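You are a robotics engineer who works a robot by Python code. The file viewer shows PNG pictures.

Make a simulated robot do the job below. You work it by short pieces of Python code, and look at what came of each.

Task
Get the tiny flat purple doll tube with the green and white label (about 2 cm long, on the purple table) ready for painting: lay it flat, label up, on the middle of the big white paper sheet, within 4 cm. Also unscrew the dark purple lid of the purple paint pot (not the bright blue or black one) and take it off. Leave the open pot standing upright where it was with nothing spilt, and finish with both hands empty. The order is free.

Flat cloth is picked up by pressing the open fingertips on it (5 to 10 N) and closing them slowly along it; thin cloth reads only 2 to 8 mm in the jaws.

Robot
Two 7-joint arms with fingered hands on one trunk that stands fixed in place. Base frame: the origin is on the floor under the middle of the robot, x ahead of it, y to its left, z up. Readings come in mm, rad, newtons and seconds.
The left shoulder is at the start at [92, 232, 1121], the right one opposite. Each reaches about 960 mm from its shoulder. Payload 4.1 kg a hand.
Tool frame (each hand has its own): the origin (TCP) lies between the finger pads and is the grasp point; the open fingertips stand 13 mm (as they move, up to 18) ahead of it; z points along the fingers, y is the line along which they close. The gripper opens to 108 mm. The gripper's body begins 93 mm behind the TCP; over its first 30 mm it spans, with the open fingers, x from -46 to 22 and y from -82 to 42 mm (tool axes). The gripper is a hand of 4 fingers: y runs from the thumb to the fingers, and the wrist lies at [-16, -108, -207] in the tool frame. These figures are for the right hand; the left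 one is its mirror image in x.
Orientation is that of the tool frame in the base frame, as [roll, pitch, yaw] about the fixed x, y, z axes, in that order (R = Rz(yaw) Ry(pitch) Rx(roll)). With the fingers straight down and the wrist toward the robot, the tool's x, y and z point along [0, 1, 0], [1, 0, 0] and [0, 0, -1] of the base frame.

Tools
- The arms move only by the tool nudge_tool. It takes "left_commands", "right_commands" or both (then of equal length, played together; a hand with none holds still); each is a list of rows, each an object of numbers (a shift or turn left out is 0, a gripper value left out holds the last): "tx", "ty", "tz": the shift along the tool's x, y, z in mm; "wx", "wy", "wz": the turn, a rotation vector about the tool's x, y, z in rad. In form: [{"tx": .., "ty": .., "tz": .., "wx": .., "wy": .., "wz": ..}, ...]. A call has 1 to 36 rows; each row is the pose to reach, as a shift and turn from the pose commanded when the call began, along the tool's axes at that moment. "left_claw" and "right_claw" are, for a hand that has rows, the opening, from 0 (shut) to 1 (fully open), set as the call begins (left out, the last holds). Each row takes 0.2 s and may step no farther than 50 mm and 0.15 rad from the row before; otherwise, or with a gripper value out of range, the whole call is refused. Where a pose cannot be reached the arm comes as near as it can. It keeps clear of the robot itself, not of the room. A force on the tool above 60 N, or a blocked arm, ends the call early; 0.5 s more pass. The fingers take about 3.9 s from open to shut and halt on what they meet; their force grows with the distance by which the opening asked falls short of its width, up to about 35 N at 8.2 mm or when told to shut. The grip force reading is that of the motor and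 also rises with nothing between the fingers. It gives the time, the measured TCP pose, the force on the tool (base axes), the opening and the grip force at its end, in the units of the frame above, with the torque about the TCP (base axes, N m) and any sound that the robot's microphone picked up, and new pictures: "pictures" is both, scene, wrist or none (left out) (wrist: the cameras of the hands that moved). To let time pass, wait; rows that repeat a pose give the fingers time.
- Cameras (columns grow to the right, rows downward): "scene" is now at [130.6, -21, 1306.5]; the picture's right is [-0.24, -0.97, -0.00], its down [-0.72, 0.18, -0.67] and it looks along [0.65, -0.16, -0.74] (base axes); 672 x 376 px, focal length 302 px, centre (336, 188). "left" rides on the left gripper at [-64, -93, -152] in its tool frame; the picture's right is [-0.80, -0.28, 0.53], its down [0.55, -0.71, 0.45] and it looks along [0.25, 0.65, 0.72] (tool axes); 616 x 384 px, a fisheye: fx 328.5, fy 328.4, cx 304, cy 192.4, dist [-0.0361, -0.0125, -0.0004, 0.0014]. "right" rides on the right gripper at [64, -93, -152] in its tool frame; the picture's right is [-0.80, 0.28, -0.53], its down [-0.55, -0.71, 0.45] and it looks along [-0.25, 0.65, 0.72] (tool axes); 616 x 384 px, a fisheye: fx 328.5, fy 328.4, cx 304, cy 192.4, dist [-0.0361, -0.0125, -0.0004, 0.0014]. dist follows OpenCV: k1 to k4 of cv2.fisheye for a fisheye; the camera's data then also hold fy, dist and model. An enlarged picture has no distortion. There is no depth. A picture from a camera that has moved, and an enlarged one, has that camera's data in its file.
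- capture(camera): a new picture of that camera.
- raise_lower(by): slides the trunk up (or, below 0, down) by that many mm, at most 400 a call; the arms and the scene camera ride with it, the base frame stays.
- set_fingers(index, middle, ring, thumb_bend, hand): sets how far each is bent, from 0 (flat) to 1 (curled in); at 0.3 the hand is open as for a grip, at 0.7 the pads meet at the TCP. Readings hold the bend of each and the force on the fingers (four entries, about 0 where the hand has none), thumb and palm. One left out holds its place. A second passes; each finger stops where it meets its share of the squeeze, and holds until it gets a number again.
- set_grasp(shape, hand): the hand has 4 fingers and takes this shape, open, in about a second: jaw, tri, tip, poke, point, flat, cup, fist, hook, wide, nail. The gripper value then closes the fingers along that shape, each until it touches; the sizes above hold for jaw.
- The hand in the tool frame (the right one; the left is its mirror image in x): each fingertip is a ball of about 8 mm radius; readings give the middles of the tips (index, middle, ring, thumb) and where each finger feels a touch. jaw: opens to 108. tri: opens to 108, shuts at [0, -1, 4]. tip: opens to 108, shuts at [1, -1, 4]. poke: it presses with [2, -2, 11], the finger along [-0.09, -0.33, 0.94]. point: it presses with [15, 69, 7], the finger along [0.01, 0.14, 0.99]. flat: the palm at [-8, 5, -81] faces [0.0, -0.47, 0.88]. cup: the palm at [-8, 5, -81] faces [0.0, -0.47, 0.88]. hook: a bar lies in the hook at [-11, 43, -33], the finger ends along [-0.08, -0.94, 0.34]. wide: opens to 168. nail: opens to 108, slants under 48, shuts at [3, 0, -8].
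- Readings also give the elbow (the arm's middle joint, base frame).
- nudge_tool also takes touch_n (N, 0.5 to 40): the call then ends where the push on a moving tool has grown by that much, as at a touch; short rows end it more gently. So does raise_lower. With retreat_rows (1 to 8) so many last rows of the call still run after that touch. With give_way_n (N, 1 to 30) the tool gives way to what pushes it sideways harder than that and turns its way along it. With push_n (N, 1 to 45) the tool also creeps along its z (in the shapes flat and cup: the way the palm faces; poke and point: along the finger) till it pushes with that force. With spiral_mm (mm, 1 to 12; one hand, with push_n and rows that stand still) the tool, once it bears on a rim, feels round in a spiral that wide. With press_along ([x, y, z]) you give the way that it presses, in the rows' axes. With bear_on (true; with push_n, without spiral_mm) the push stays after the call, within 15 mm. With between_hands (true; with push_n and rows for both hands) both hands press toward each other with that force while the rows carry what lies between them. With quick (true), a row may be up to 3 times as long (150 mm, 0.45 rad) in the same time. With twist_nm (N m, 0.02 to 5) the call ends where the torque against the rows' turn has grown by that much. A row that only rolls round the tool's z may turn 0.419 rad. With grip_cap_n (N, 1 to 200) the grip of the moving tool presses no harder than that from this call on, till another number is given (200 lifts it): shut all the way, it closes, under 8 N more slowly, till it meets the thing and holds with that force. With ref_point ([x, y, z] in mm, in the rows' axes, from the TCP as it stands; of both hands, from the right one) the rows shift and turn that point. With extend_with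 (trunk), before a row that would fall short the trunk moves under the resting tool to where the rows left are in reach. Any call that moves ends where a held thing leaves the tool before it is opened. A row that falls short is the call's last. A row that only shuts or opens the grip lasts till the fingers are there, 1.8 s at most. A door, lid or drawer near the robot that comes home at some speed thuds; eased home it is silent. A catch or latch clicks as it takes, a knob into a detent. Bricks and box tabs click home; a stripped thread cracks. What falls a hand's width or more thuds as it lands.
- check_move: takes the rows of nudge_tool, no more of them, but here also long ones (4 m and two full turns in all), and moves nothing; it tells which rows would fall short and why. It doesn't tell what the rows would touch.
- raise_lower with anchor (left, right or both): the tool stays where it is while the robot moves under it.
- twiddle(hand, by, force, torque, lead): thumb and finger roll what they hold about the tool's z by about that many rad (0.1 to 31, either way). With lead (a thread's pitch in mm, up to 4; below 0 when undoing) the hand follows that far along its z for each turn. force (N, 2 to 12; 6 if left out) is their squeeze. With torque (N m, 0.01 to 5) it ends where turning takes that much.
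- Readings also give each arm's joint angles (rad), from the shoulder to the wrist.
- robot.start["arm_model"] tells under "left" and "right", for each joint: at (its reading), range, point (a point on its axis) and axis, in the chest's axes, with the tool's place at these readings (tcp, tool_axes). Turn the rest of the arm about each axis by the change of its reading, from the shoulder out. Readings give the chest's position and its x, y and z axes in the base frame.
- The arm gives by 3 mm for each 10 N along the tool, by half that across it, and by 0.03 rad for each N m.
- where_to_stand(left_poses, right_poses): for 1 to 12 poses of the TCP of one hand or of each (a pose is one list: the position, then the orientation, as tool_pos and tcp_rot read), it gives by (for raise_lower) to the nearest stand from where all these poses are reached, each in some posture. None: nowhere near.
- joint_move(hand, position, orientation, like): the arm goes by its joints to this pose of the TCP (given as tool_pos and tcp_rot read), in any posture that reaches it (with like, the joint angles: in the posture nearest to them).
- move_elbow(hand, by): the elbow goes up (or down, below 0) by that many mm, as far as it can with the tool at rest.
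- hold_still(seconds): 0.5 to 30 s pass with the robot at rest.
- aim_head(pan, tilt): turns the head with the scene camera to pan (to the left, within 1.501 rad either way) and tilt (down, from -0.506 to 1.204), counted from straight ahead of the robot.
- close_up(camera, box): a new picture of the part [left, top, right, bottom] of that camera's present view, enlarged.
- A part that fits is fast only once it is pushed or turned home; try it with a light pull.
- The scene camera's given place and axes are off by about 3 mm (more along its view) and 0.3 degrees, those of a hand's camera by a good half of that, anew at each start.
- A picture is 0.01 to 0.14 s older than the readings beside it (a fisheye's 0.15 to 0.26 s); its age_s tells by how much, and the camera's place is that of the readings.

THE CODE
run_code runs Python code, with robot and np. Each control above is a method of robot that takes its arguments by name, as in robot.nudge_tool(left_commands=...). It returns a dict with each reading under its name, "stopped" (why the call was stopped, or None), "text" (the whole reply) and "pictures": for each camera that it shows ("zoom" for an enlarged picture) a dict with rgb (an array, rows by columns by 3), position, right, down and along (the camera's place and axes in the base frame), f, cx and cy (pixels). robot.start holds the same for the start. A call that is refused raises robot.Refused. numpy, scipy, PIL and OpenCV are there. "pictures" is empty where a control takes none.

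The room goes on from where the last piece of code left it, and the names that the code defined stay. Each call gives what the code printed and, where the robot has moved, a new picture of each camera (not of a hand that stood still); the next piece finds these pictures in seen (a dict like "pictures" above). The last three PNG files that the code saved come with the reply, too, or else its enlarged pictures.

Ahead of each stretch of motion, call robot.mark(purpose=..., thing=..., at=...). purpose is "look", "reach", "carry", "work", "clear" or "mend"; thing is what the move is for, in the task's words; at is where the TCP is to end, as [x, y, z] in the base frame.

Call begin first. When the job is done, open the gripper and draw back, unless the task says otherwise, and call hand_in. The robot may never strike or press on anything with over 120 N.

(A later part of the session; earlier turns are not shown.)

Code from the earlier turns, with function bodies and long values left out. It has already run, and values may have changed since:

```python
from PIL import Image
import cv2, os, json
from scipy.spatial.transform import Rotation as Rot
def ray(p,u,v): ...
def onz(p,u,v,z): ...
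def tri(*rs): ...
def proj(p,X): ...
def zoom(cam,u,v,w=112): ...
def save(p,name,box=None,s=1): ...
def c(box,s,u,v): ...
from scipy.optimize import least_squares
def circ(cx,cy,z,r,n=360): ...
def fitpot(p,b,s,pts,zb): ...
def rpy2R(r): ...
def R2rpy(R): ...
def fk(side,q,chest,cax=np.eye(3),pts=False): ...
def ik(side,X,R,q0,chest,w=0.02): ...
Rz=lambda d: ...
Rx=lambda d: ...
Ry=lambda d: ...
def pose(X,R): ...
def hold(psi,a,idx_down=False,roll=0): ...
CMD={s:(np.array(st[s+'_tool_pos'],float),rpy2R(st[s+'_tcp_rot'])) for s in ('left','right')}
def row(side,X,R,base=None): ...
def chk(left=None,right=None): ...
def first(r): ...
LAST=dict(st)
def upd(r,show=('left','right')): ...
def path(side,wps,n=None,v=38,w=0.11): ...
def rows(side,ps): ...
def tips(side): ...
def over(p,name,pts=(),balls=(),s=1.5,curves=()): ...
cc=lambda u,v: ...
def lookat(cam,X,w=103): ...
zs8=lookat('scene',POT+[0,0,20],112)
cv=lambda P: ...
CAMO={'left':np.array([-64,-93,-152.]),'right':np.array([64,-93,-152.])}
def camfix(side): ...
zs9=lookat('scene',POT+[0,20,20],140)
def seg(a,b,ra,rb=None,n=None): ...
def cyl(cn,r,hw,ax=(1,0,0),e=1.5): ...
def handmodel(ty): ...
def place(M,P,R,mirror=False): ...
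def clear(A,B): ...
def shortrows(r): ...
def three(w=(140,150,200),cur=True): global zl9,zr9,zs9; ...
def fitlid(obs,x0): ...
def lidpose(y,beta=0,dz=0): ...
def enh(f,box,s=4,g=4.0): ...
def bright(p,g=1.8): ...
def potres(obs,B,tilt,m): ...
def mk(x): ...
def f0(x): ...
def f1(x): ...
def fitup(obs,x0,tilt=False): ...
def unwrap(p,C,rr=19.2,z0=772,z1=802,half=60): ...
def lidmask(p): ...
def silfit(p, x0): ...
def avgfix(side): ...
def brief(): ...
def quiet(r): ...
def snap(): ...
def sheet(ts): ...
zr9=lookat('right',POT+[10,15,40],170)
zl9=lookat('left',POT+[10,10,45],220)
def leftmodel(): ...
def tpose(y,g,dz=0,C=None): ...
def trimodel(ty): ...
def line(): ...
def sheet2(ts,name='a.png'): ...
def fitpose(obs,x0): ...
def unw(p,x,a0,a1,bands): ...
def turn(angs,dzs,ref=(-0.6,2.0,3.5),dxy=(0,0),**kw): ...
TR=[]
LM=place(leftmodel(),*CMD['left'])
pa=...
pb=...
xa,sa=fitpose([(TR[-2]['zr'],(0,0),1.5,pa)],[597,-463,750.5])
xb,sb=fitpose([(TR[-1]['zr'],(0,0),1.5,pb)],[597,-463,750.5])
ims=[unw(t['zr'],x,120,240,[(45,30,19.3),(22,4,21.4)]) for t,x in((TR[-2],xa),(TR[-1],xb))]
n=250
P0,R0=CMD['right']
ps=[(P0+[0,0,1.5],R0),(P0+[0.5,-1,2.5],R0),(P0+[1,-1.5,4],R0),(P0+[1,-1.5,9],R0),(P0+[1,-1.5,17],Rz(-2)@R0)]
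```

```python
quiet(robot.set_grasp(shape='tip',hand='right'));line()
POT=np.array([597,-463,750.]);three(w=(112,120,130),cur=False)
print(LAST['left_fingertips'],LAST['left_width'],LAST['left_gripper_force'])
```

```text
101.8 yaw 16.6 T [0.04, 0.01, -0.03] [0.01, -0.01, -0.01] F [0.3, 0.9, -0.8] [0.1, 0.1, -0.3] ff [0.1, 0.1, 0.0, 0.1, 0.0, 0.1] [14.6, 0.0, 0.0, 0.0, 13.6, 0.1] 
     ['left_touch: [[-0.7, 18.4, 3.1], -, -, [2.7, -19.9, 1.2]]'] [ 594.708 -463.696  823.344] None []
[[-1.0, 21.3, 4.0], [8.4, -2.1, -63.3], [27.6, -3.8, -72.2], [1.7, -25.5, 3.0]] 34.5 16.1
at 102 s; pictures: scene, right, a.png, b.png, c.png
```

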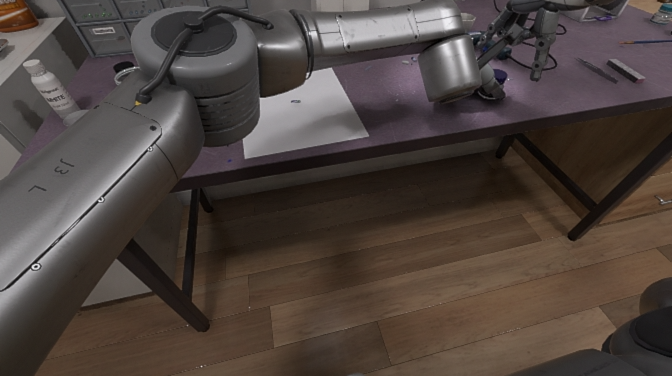

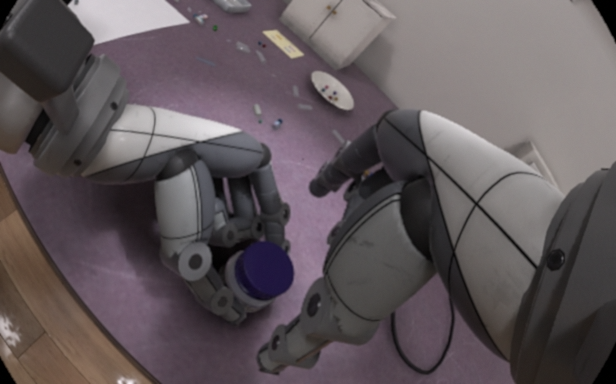

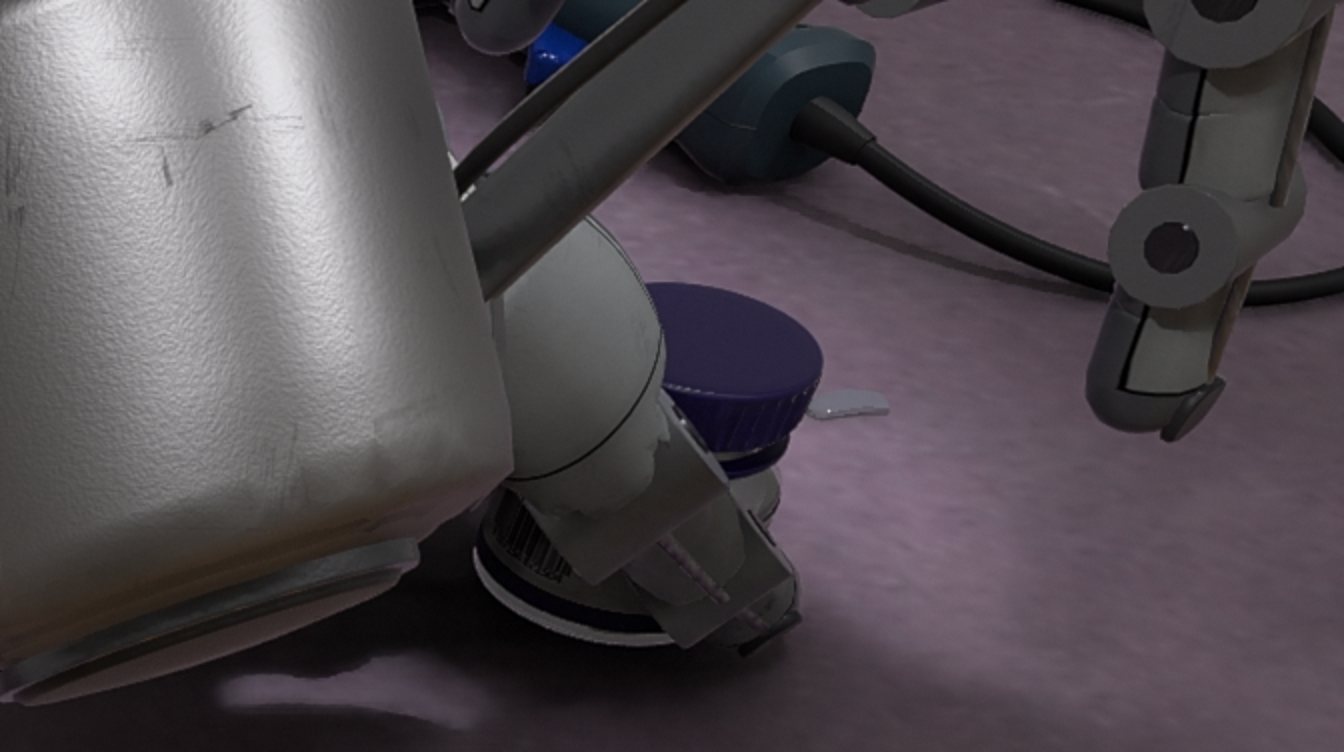

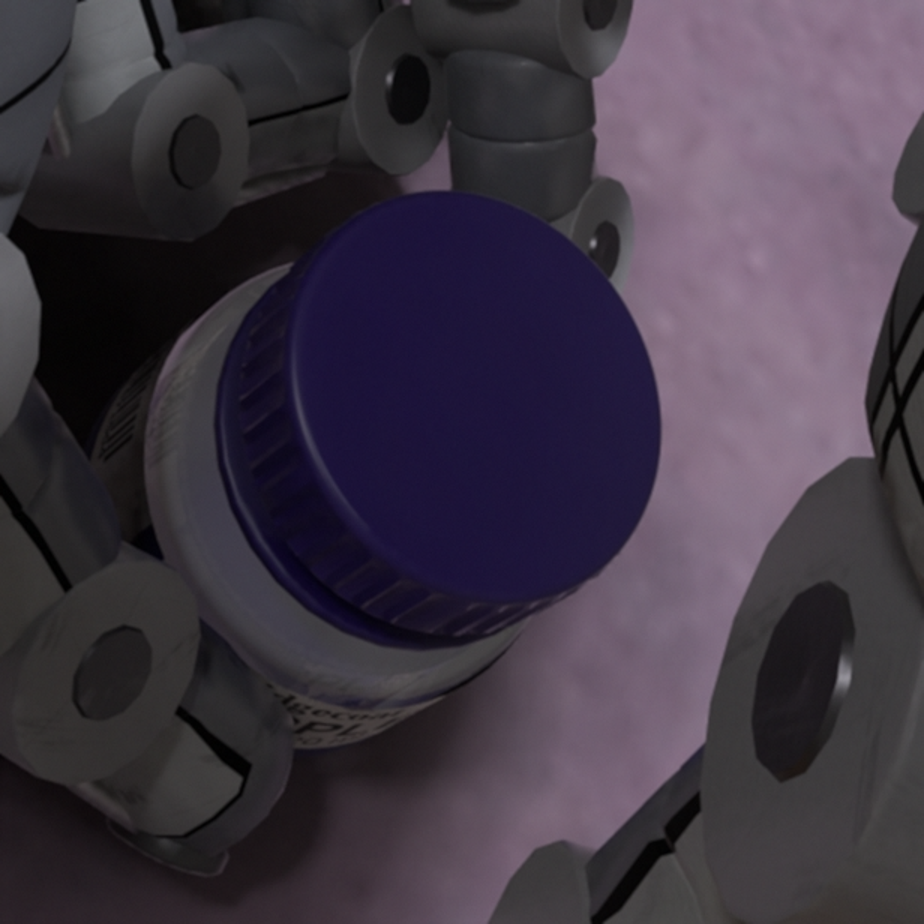

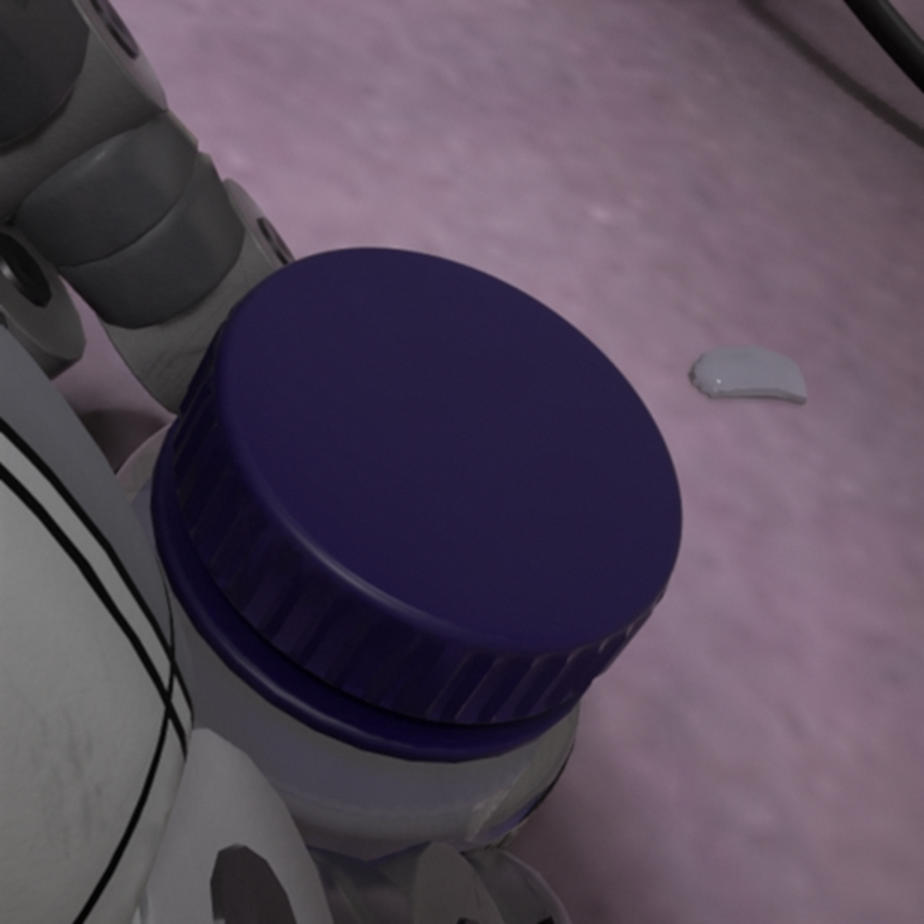

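```python
pr={'top':[(370,205),(440,190),(520,207),(590,257),(640,335),(661,430),(645,510),(605,568),(293,380),(315,455),(370,535),(440,587),(520,602)],'lidbot':[(290,545),(330,587),(380,620),(450,637)],'ring':[(217,410),(228,490),(270,575),(330,623),(400,645)],'labtop':[(290,690),(350,707),(420,705)],'labbot':[(300,747),(340,746)]}
pl={'top':[(290,262),(370,246),(470,265),(570,325),(645,405),(682,510),(665,590),(222,380),(250,475),(330,565),(420,620),(540,648)],'lidbot':[(180,500),(220,590),(290,660),(370,702),(460,723),(540,713)],'ring':[(152,500),(175,595),(240,678),(320,730),(420,758),(500,754)]}
o=[(zr9,(0,0),1.5,pr),(zl9,(0,0),1.5,pl)]
for oo in(o[:1],o[1:],o):
    x,s=fitpose(oo,[597,-463,750.5]);top=x[:3]+Rot.from_rotvec([*x[3:5],0]).apply([0,0,45.08]);print(x,s,'top',top)
print(fitup(o,[597,-463]))
print(camfix('right'),camfix('left'),LAST['right_tool_pos'],LAST['left_tool_pos'])
x=fitup(o,[597,-463])[0]
over(bright(zs9,1.6),'a.png',s=2,curves=[circ(x[0],x[1],795.1,18.6),circ(x[0],x[1],750.5,21),circ(x[0],x[1],754.1,21.4)])
over(bright(zs8,1.6),'b.png',s=2,curves=[circ(590.3,-480.4,795.1,18.6),circ(590.3,-480.4,750.5,21),circ(590.3,-480.4,754.1,21.4)])
```

```text
[ 596.865 -457.515  751.125    0.032    0.003] 0.19978857728847968 top [ 596.987 -458.955  796.182]
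[ 596.169 -459.011  749.916    0.022   -0.015] 0.17596566957731066 top [ 595.488 -460.002  794.98 ]
[ 596.861 -457.456  751.001    0.033   -0.016] 0.7156297502323767 top [ 596.13  -458.943  796.051]
(array([ 597.371, -459.01 ,    0.417,   -1.526,   -1.227,   -0.835,    0.215,    0.173,   -0.047]), np.float64(0.24929331059145182))
[ 595.115 -463.192  823.787] [ 597.524 -464.76   765.382] [594.3, -464.2, 822.9] [598.1, -464.3, 765.0]
at 102 s; pictures: a.png, b.png
```

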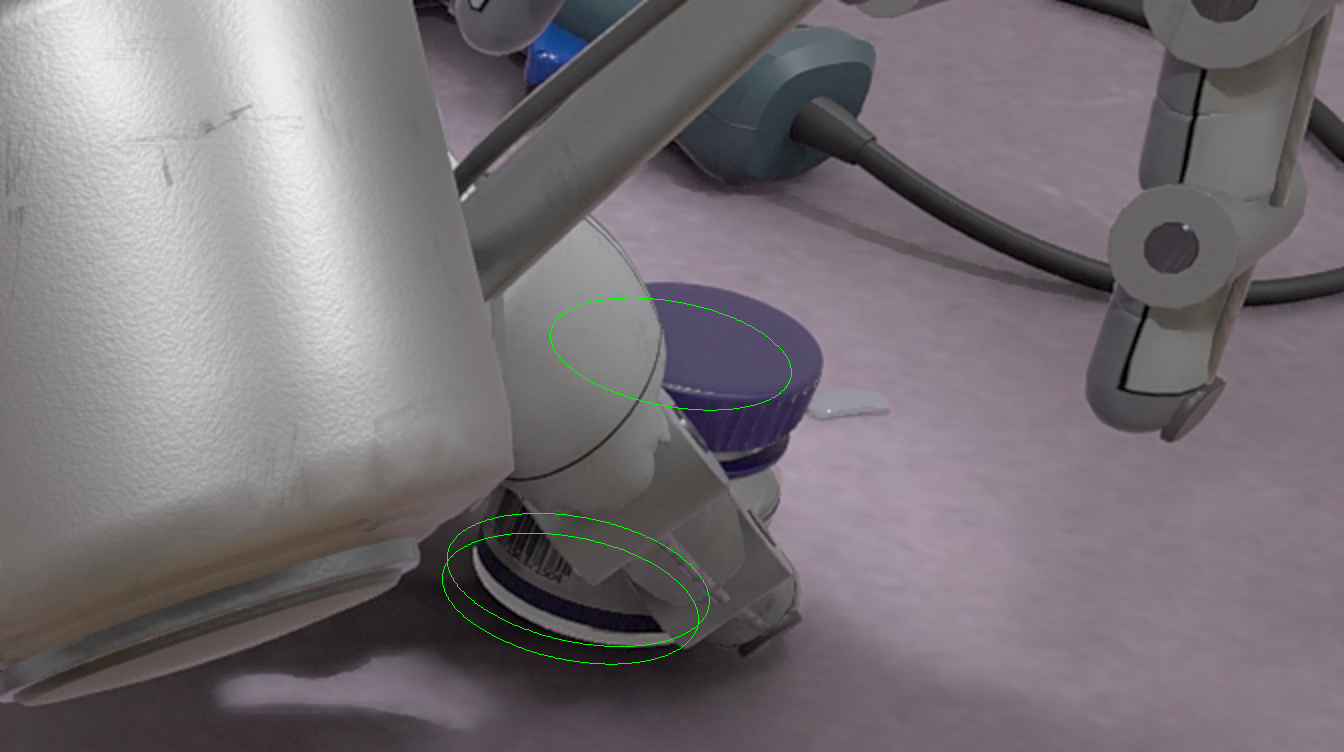

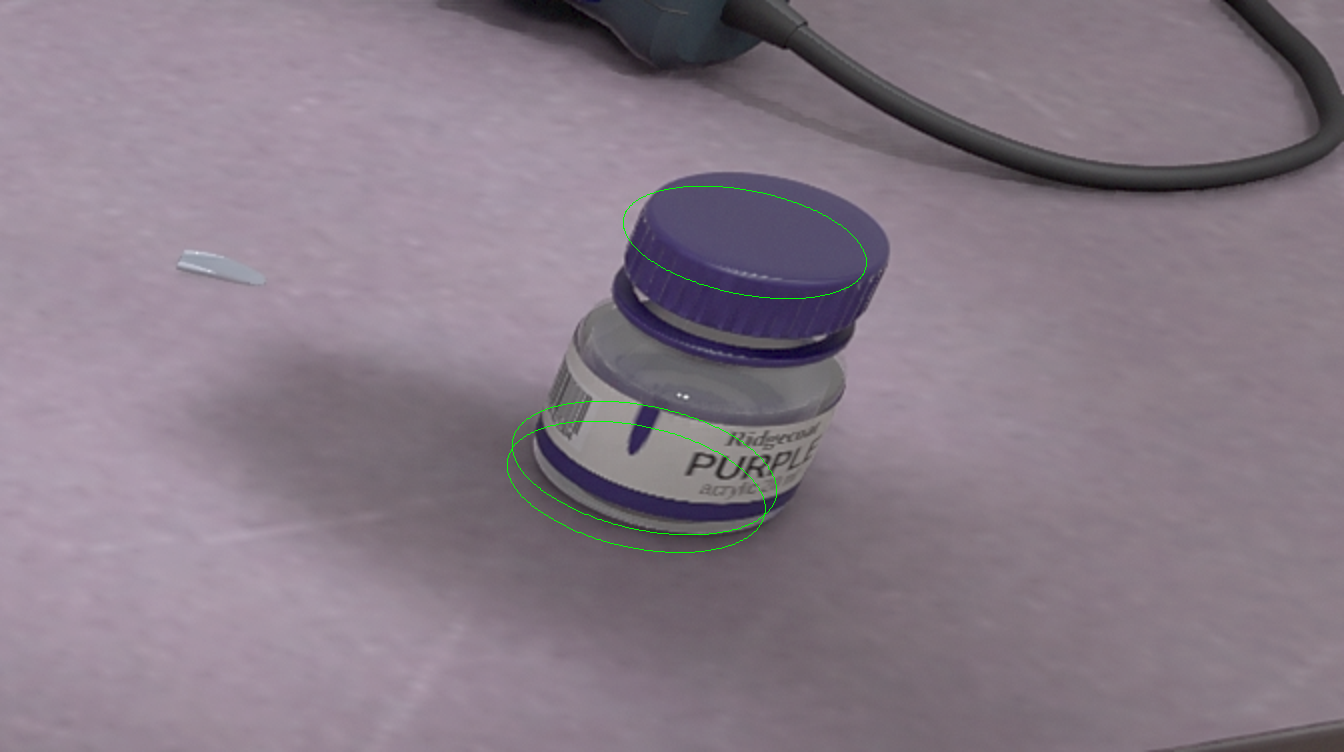

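```python
def fitS(p,pts,x0):
    r=least_squares(lambda x:[np.hypot(*(onz(p,*c((0,0),2,*q),795.08)[:2]-x[:2]))-x[2] for q in pts],list(x0)+[18.8]);return r.x
c8=fitS(zs8,[(643,212),(670,183),(740,172),(810,185),(870,218),(889,250),(870,280),(790,281),(710,265),(660,238)],(595,-487))
c9=fitS(zs9,[(655,283),(700,285),(750,298),(800,327),(822,360),(805,388),(740,396),(680,389)],(600,-466))
print(c8,c9)
zz=[lookat('scene',POT+[0,0,40],112) for _ in range(6)];z9=dict(zz[0]);z9['rgb']=np.mean([z['rgb'] for z in zz],0).astype(np.uint8)
U=[unwrap(bright(p,1.8),cx,half=75) for p,cx in((zs8,c8),(z9,c9))]
Image.fromarray(np.hstack([U[0][:,380:560],U[1][:,380:560],U[0][:,380:560],U[1][:,380:560]])).resize((1440,1200),Image.BICUBIC).save('a.png')
```

```text
[ 593.537 -486.886   18.851] [ 600.477 -466.401   19.084]
at 102 s; pictures: a.png
```

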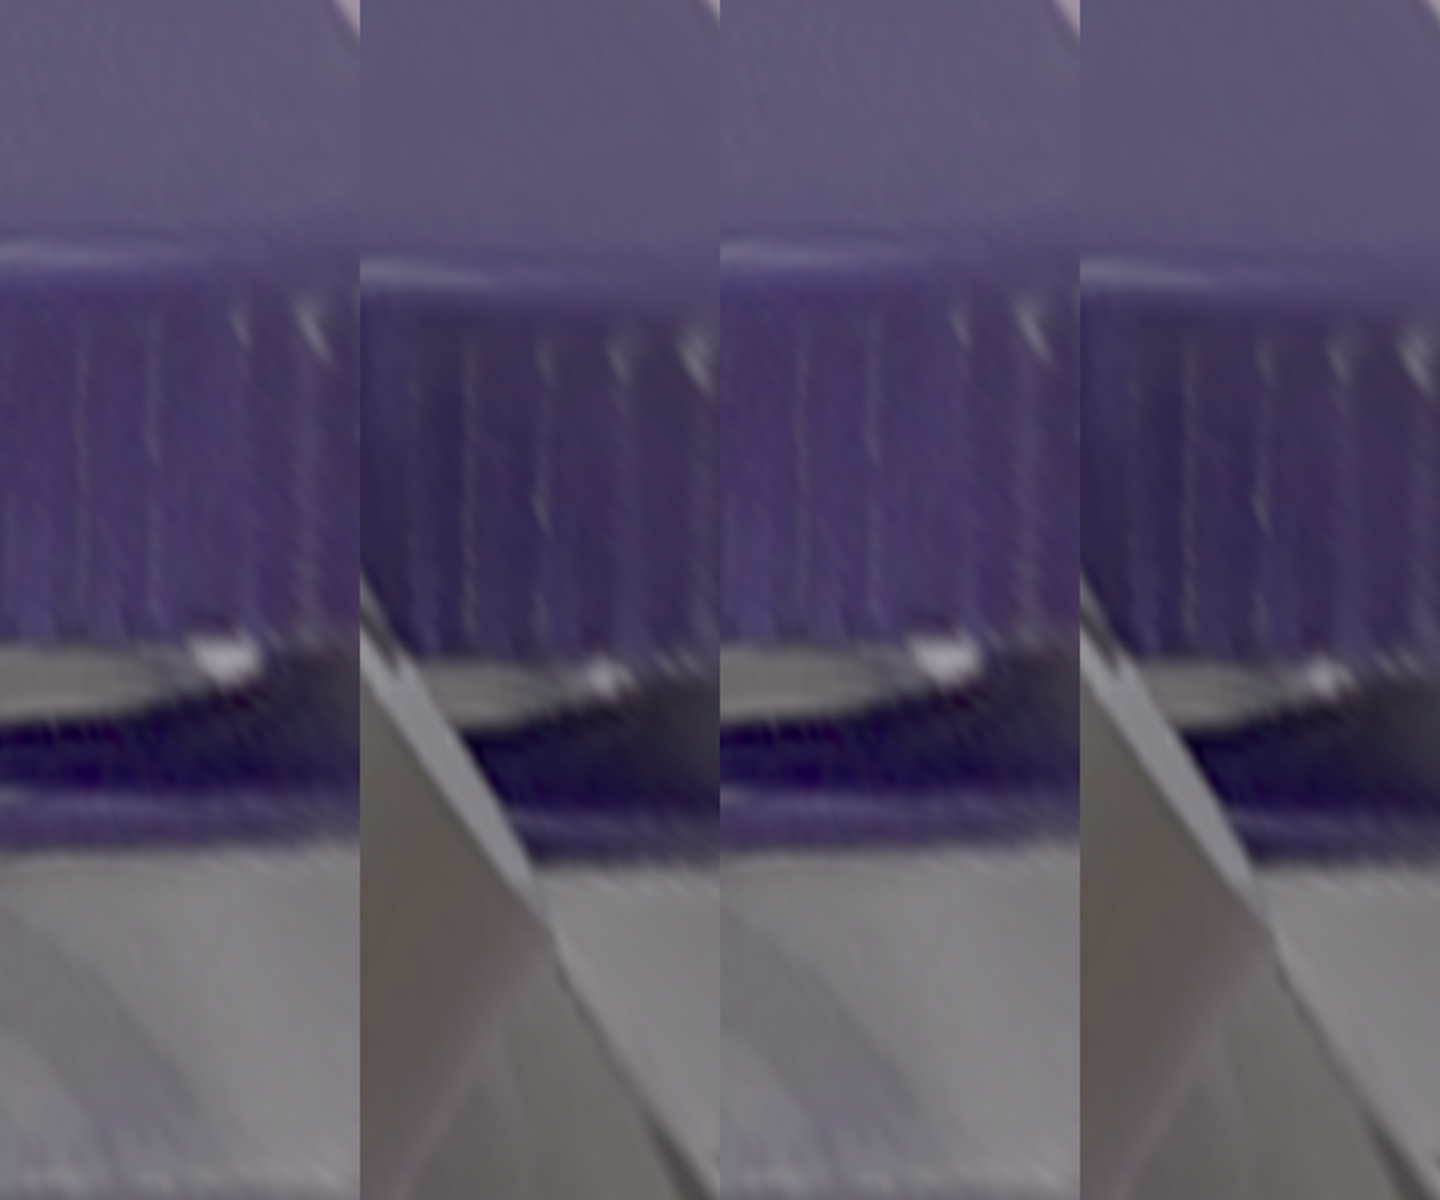

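```python
for t in TR:
    p=t['zl'];x,s=silfit(p,[597,-463]);L=t['L'];R=rpy2R(L['left_tcp_rot']);P=np.array(p['position'])-R@CAMO['left']
    print(L['t'],x,round(s,2),'rel to left TCP',x[:2]-P[:2],L['left_fingertips'][0],L['left_fingertips'][3],L['left_gripper_force'])
x,s=silfit(zl9,[597,-463]);print(x,s,x[:2]-camfix('left')[:2])
Cc=np.array([596.5,-459.7,792.])
for psi in(-92,-100):
  RL=hold(psi,34.5);f=np.array([np.cos(np.radians(psi)),np.sin(np.radians(psi)),0]);PL=np.r_[Cc[:2],765.5]-2.7*f
  LM=place(leftmodel(),PL,RL)
  for y in range(40,160,10):
    print(psi,y,[clear(place(trimodel(ty),*tpose(y,g),mirror=True),LM)[0] for ty,g in((23,-2),(23,-5),(28,-2),(28,-5))])
```

```text
95.1 [ 602.453 -466.352   18.763] 1.39 rel to left TCP [ 4.357 -3.218] [-1.1, 26.8, 3.9] [0.8, -22.0, 2.1] 35.1
96.4 [ 598.812 -465.127   18.76 ] 1.08 rel to left TCP [ 1.498 -0.009] [-0.2, 27.1, 2.8] [1.1, -22.8, 2.4] 35.3
97.3 [ 600.024 -463.801   18.557] 0.3 rel to left TCP [3.178 1.991] [-0.2, 27.1, 2.8] [-0.1, -21.8, 1.0] 34.8
98.2 [ 594.412 -460.805   18.714] 0.67 rel to left TCP [0.566 5.626] [-1.0, 25.3, 3.0] [1.1, -22.3, 2.5] 34.9
[ 596.021 -460.249   18.315] 0.4316564253630032 [-1.503  4.51 ]
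-92 40 [(3.5, 'middle', 'index'), (4.6, 'middle', 'index'), (1.5, 'middle', 'index'), (2.3, 'middle', 'index')]
-92 50 [(3.1, 'index', 'middle'), (4.0, 'index', 'middle'), (0.6, 'index', 'middle'), (1.8, 'middle', 'index')]
-92 60 [(1.7, 'index', 'middle'), (2.4, 'index', 'middle'), (-0.4, 'index', 'middle'), (0.5, 'index', 'middle')]
-92 70 [(1.0, 'index', 'middle'), (1.8, 'index', 'middle'), (-1.4, 'index', 'middle'), (-0.5, 'index', 'middle')]
-92 80 [(2.2, 'index', 'middle'), (2.6, 'index', 'middle'), (-1.2, 'index', 'middle'), (-0.0, 'index', 'middle')]
-92 90 [(4.0, 'index', 'middle'), (4.6, 'index', 'middle'), (0.1, 'index', 'middle'), (1.2, 'index', 'middle')]
-92 100 [(4.2, 'middle', 'middle'), (4.7, 'middle', 'middle'), (0.2, 'middle', 'middle'), (1.1, 'middle', 'middle')]
-92 110 [(2.8, 'middle', 'middle'), (3.4, 'middle', 'middle'), (-1.1, 'middle', 'middle'), (-0.3, 'middle', 'middle')]
-92 120 [(1.3, 'index', 'thumb'), (2.1, 'index', 'thumb'), (-1.0, 'middle', 'middle'), (-0.1, 'index', 'thumb')]
-92 130 [(0.0, 'index', 'thumb'), (1.1, 'index', 'thumb'), (-2.1, 'index', 'thumb'), (-0.4, 'index', 'thumb')]
-92 140 [(1.7, 'index', 'thumb'), (2.7, 'index', 'thumb'), (0.1, 'index', 'thumb'), (1.2, 'index', 'thumb')]
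-92 150 [(4.3, 'index', 'thumb'), (5.4, 'index', 'thumb'), (2.3, 'middle', 'thumb'), (3.0, 'middle', 'thumb')]
-100 40 [(3.3, 'index', 'middle'), (4.1, 'index', 'middle'), (0.9, 'middle', 'index'), (1.7, 'middle', 'index')]
-100 50 [(2.1, 'index', 'middle'), (2.6, 'index', 'middle'), (-0.4, 'index', 'middle'), (0.9, 'index', 'middle')]
-100 60 [(1.1, 'index', 'middle'), (1.9, 'index', 'middle'), (-1.6, 'index', 'middle'), (-0.5, 'index', 'middle')]
-100 70 [(1.9, 'index', 'middle'), (2.3, 'index', 'middle'), (-0.9, 'index', 'middle'), (-0.4, 'index', 'middle')]
-100 80 [(3.6, 'index', 'middle'), (4.1, 'index', 'middle'), (-0.3, 'index', 'middle'), (0.6, 'index', 'middle')]
-100 90 [(4.3, 'middle', 'middle'), (4.9, 'middle', 'middle'), (0.7, 'middle', 'middle'), (1.3, 'middle', 'middle')]
-100 100 [(3.2, 'middle', 'middle'), (3.7, 'middle', 'middle'), (-0.8, 'middle', 'middle'), (-0.1, 'middle', 'middle')]
-100 110 [(1.9, 'index', 'thumb'), (2.7, 'index', 'thumb'), (-0.8, 'middle', 'middle'), (-0.0, 'middle', 'middle')]
-100 120 [(0.0, 'index', 'thumb'), (1.3, 'index', 'thumb'), (-1.5, 'index', 'thumb'), (-0.3, 'index', 'thumb')]
-100 130 [(1.3, 'index', 'thumb'), (2.1, 'index', 'thumb'), (-0.7, 'index', 'thumb'), (0.8, 'index', 'thumb')]
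-100 140 [(3.7, 'index', 'thumb'), (4.8, 'index', 'thumb'), (2.2, 'index', 'thumb'), (3.4, 'index', 'thumb')]
-100 150 [(3.6, 'middle', 'thumb'), (4.2, 'middle', 'thumb'), (0.2, 'middle', 'thumb'), (1.0, 'middle', 'thumb')]
at 102 s; pictures: none, as the robot has not moved
```

```python
A=robot.close_up(camera='left',box=[265,185,385,305])['pictures']['zoom']
quiet(robot.hold_still(seconds=3));line()
B=robot.close_up(camera='left',box=[265,185,385,305])['pictures']['zoom']
for p in(A,B):
    x,s=silfit(p,[597,-463]);P=np.array(p['position'])-CMD['left'][1]@CAMO['left'];print(x,x[:2]-P[:2])
g=lambda p:p['rgb'].mean(2)[60:420,60:480].astype(np.float32)
print(cv2.phaseCorrelate(g(A),g(B),cv2.createHanningWindow((420,360),cv2.CV_32F)))
Image.fromarray(np.hstack([bright(A)['rgb'],bright(B)['rgb']])).save('a.png')
```

```text
104.9 yaw 16.6 T [0.03, 0.03, -0.01] [0.0, -0.02, -0.04] F [-1.2, 0.9, -0.5] [-0.3, -1.1, 0.0] ff [0.0, 0.0, 0.0, 0.1, 0.0, 0.0] [14.7, 0.1, 0.0, 0.1, 13.6, 0.0] 
     ['left_touch: [[-0.3, 17.4, 3.0], -, -, [2.8, -21.2, 0.8]]'] [ 594.708 -463.696  823.294] None []
[ 596.077 -460.252   18.3  ] [-1.447  4.508]
[ 596.076 -460.193   18.31 ] [-1.448  4.467]
((0.38923046200000044, -0.24678435724479186), 1.1141667230629626)
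at 105 s; pictures: scene, right, a.png
```

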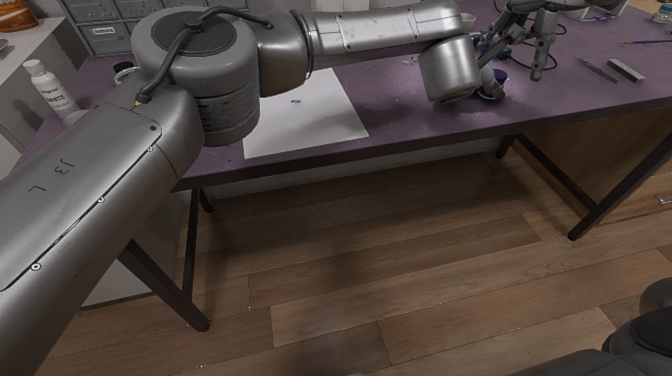

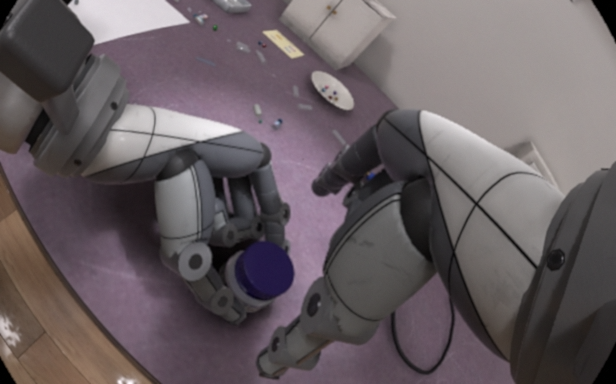

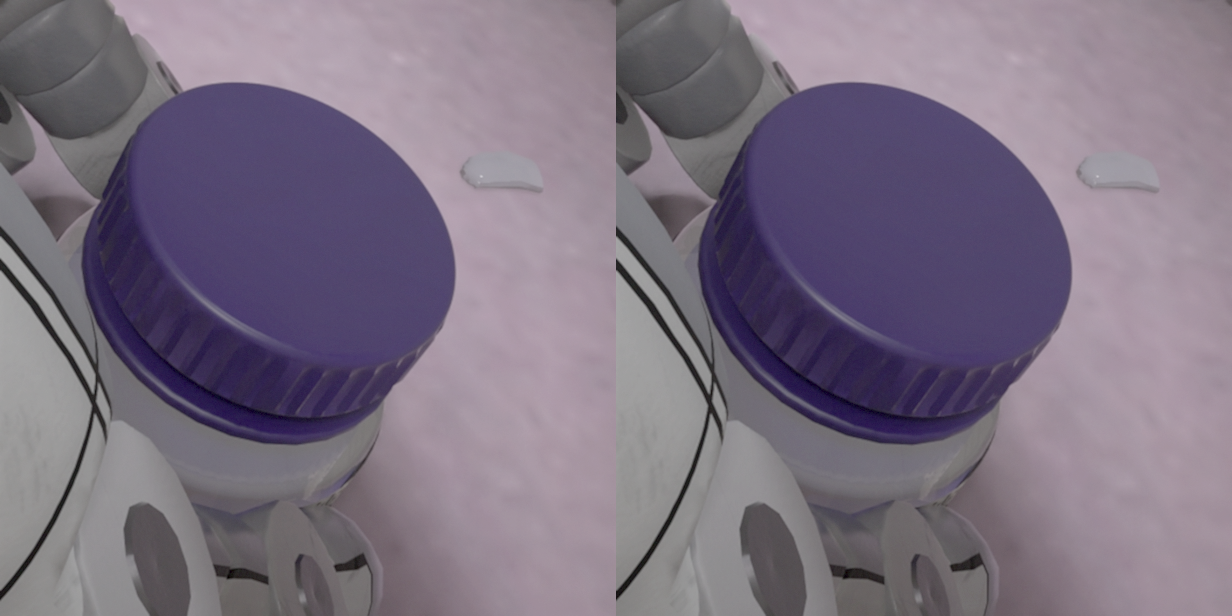

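```python
RL=hold(-92,34.5);PL0=CMD['left'][0].copy();PL=np.array([595.6,-455.3,765.5])
Cc=np.array([597.6,-459.0,791.])
pr=path('right',[tpose(70,-3,24)],n=11)
pl=[(PL0+(PL-PL0)*k,RL) for k in(0,0.1,0.45,0.8,1,1,1,1,1,1,1)]
print(first(chk(left=pl,right=pr)))
robot.mark(purpose='mend',thing='purple paint pot',at=[float(v) for v in PL])
quiet(robot.nudge_tool(left_commands=rows('left',pl),right_commands=rows('right',pr),left_claw=45/108,right_claw=44/108));line()
print(CMD['left'][0],LAST['left_width'],LAST['left_fingertips'])
three(w=(112,120,130),cur=False)
x,s=silfit(zl9,[597,-463]);print(x,s,x[:2]-camfix('left')[:2])
```

```text
every row is in reach
107.5 yaw 70.0 T [0.06, 0.01, 0.0] [0.03, 0.0, -0.03] F [-0.3, -0.4, -0.7] [-0.1, -0.6, -1.6] ff [0.0, 0.0, 0.1, 0.0, 0.0, 0.1] [0.0, 0.0, 0.1, 0.0, 0.0, 0.0] 
     [] [ 597.083 -458.701  817.547] None []
[ 594.962 -454.33   765.791] 46.4 [[-0.1, 29.6, 3.8], [9.1, -4.1, -51.2], [27.5, -7.4, -59.9], [2.2, -30.6, 2.6]]
[ 596.55  -454.781   18.409] 0.5619912029823704 [ 0.727 -1.221]
at 108 s; pictures: scene, right, left, a.png, b.png, c.png
```

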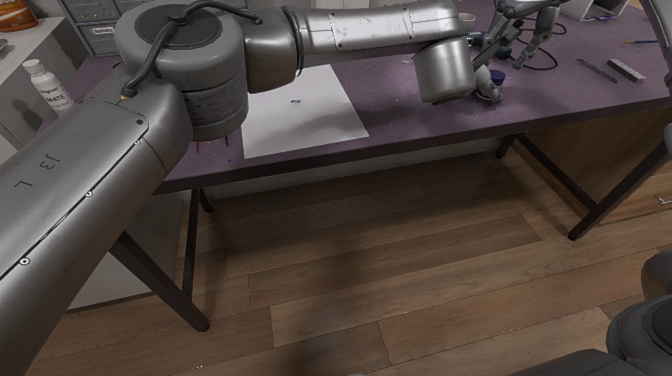

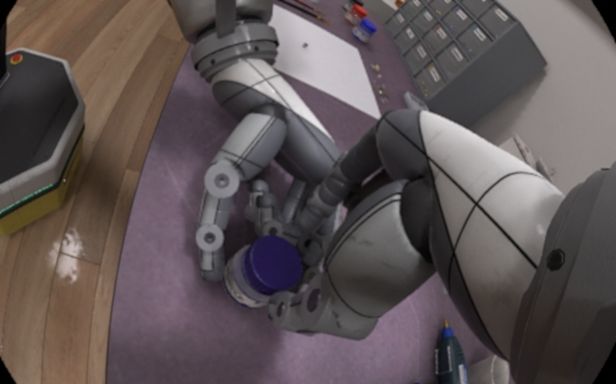

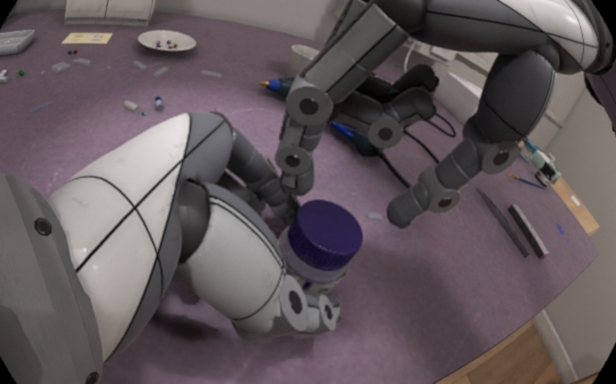

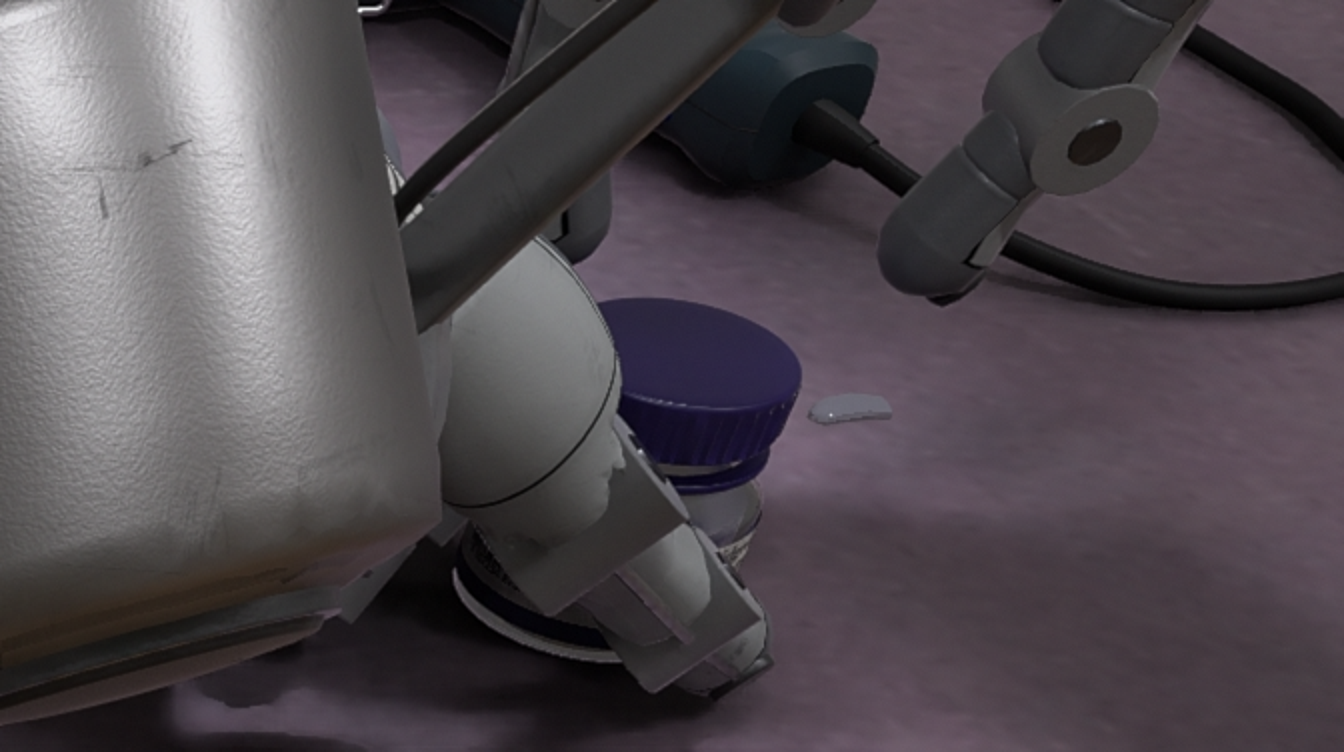

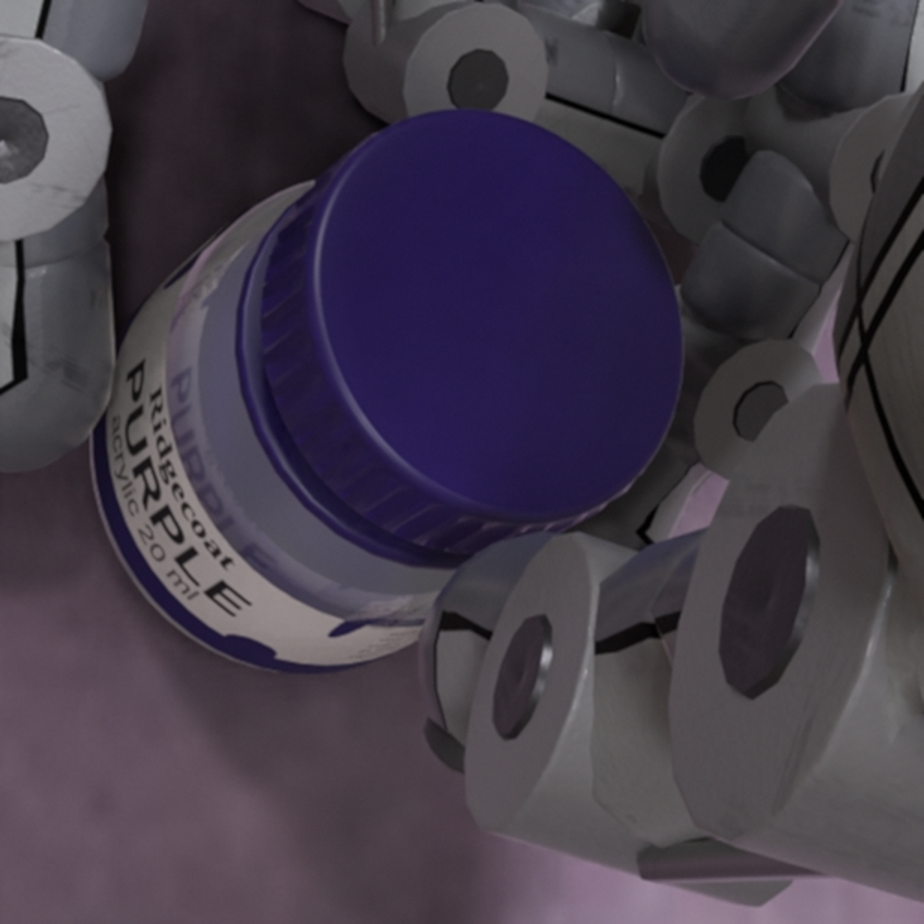

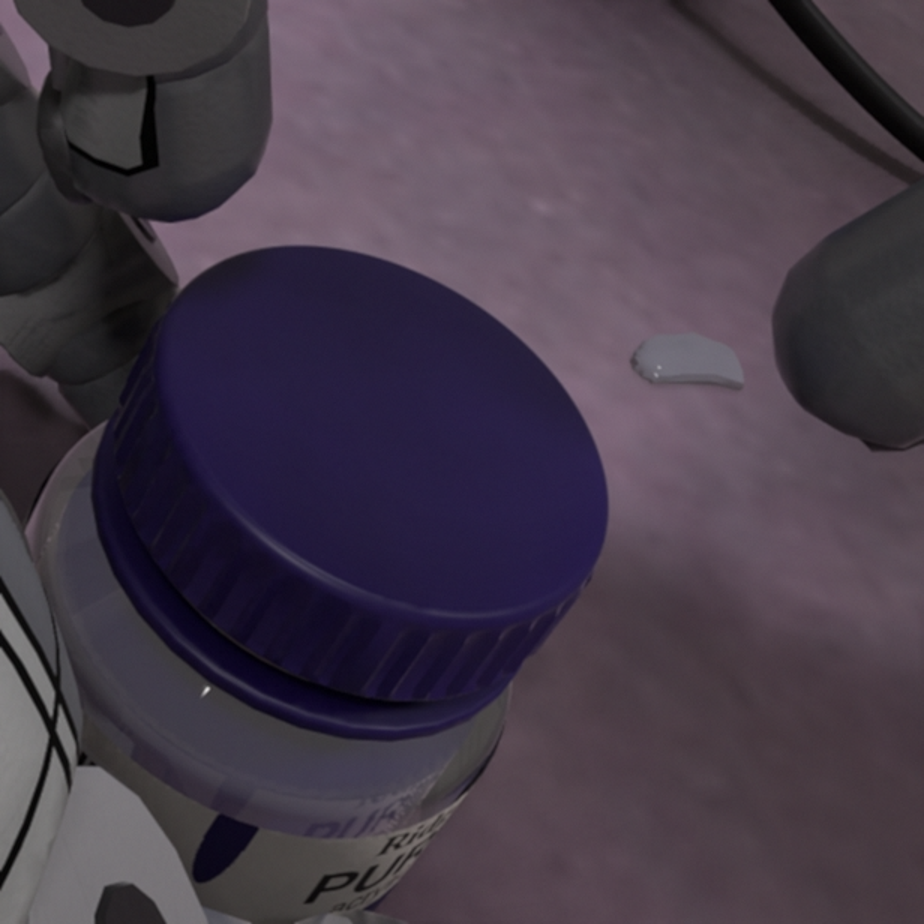

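```python
prr={'top':[(380,132),(450,109),(540,124),(615,178),(665,260),(683,350),(665,440),(620,495),(560,519),(316,270),(335,375),(390,458),(470,508)],'lidbot':[(265,360),(295,440),(345,503),(420,547)],'ring':[(237,340),(252,420),(300,498),(370,553),(430,568)],'labtop':[(168,380),(185,465),(240,555),(320,612),(390,627)],'labbot':[(108,450),(135,550),(200,622),(300,662)]}
pll={'top':[(200,268),(290,245),(400,267),(500,325),(575,410),(608,505),(590,572),(156,380),(190,465),(270,545),(370,600),(480,617)],'lidbot':[(120,490),(160,565),(230,635),(320,685),(420,703)],'ring':[(93,490),(115,570),(180,655),(270,715),(390,741),(470,722)],'labtop':[(120,745),(210,805),(330,837)]}
o=[(zr9,(0,0),1.5,prr),(zl9,(0,0),1.5,pll)]
xf,s=fitup(o,[597,-455]);print(xf,s)
for oo in(o[:1],o[1:]):
    x,s=fitpose(oo,[597,-455,750.5]);top=x[:3]+Rot.from_rotvec([*x[3:5],0]).apply([0,0,45.08]);print(x,s,'top',top)
potL=xf[:2]+xf[3:5];print('rel left',potL-camfix('left')[:2],camfix('left'),camfix('right'))
d=np.r_[np.clip(potL-camfix('left')[:2]-[1.0,-4.7],-5,5),0];d[2]=765.5-CMD['left'][0][2];print(d)
P=CMD['left'][0]+d
robot.mark(purpose='reach',thing='purple paint pot',at=[float(v) for v in P])
quiet(robot.nudge_tool(left_commands=rows('left',[(P-d/2,RL),(P,RL)])))
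z=lookat('left',POT+[0,0,40],130);x,s=silfit(z,[597,-455]);print(x,s,x[:2]-camfix('left')[:2],CMD['left'][0],LAST['left_contact_force'])
if abs(x[1]-camfix('left')[1]+4.7)<1.6:
    quiet(robot.nudge_tool(left_commands=[dict()],left_claw=0));line();print(LAST['left_fingertips'],LAST['left_width'],LAST['left_gripper_force'])
    POT=np.array([597,-455,750.]);three(w=(112,120,130),cur=False);x,s=silfit(zl9,[597,-455]);print(x,s,x[:2]-camfix('left')[:2])
```

```text
[ 596.773 -452.52     0.206   -0.495   -1.638   -0.109    0.07     0.23    -0.418] 0.3134064628607564
[ 597.547 -451.697  749.293    0.012   -0.014] 0.3436174748658938 top [ 596.922 -452.254  794.365]
[ 594.945 -453.197  750.621    0.012    0.021] 0.15954615588201113 top [ 595.898 -453.734  795.688]
rel left [ 0.454 -0.597] [ 595.824 -453.56   766.382] [ 597.766 -457.902  817.595]
[-0.546  4.103 -0.882]
[ 594.076 -453.194   18.347] 0.3749802789354241 [ 0.403 -3.367] [ 593.673 -449.827  765.424] [0.0, -0.5, 0.2]
109.5 yaw 70.0 T [-0.04, 0.03, 0.0] [0.01, -0.03, 0.03] F [1.6, -1.0, -0.2] [-0.6, -1.0, 0.0] ff [0.0, 0.1, 0.0, 0.1, 0.0, 0.0] [30.0, 0.0, 0.0, 0.1, 30.0, 0.0] 
     ['left_touch: [[1.1, 21.8, 2.8], -, -, [1.0, -19.7, 3.4]]'] [ 597.033 -458.501  817.547] None []
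[[0.3, 25.6, 4.1], [9.0, -3.3, -57.7], [26.6, -6.9, -65.9], [0.6, -24.0, 2.7]] 32.7 35.1
[ 594.27  -455.654   18.417] 0.5159964839185175 [ 1.166 -5.67 ]
at 110 s; pictures: scene, left, a.png, b.png, c.png
```

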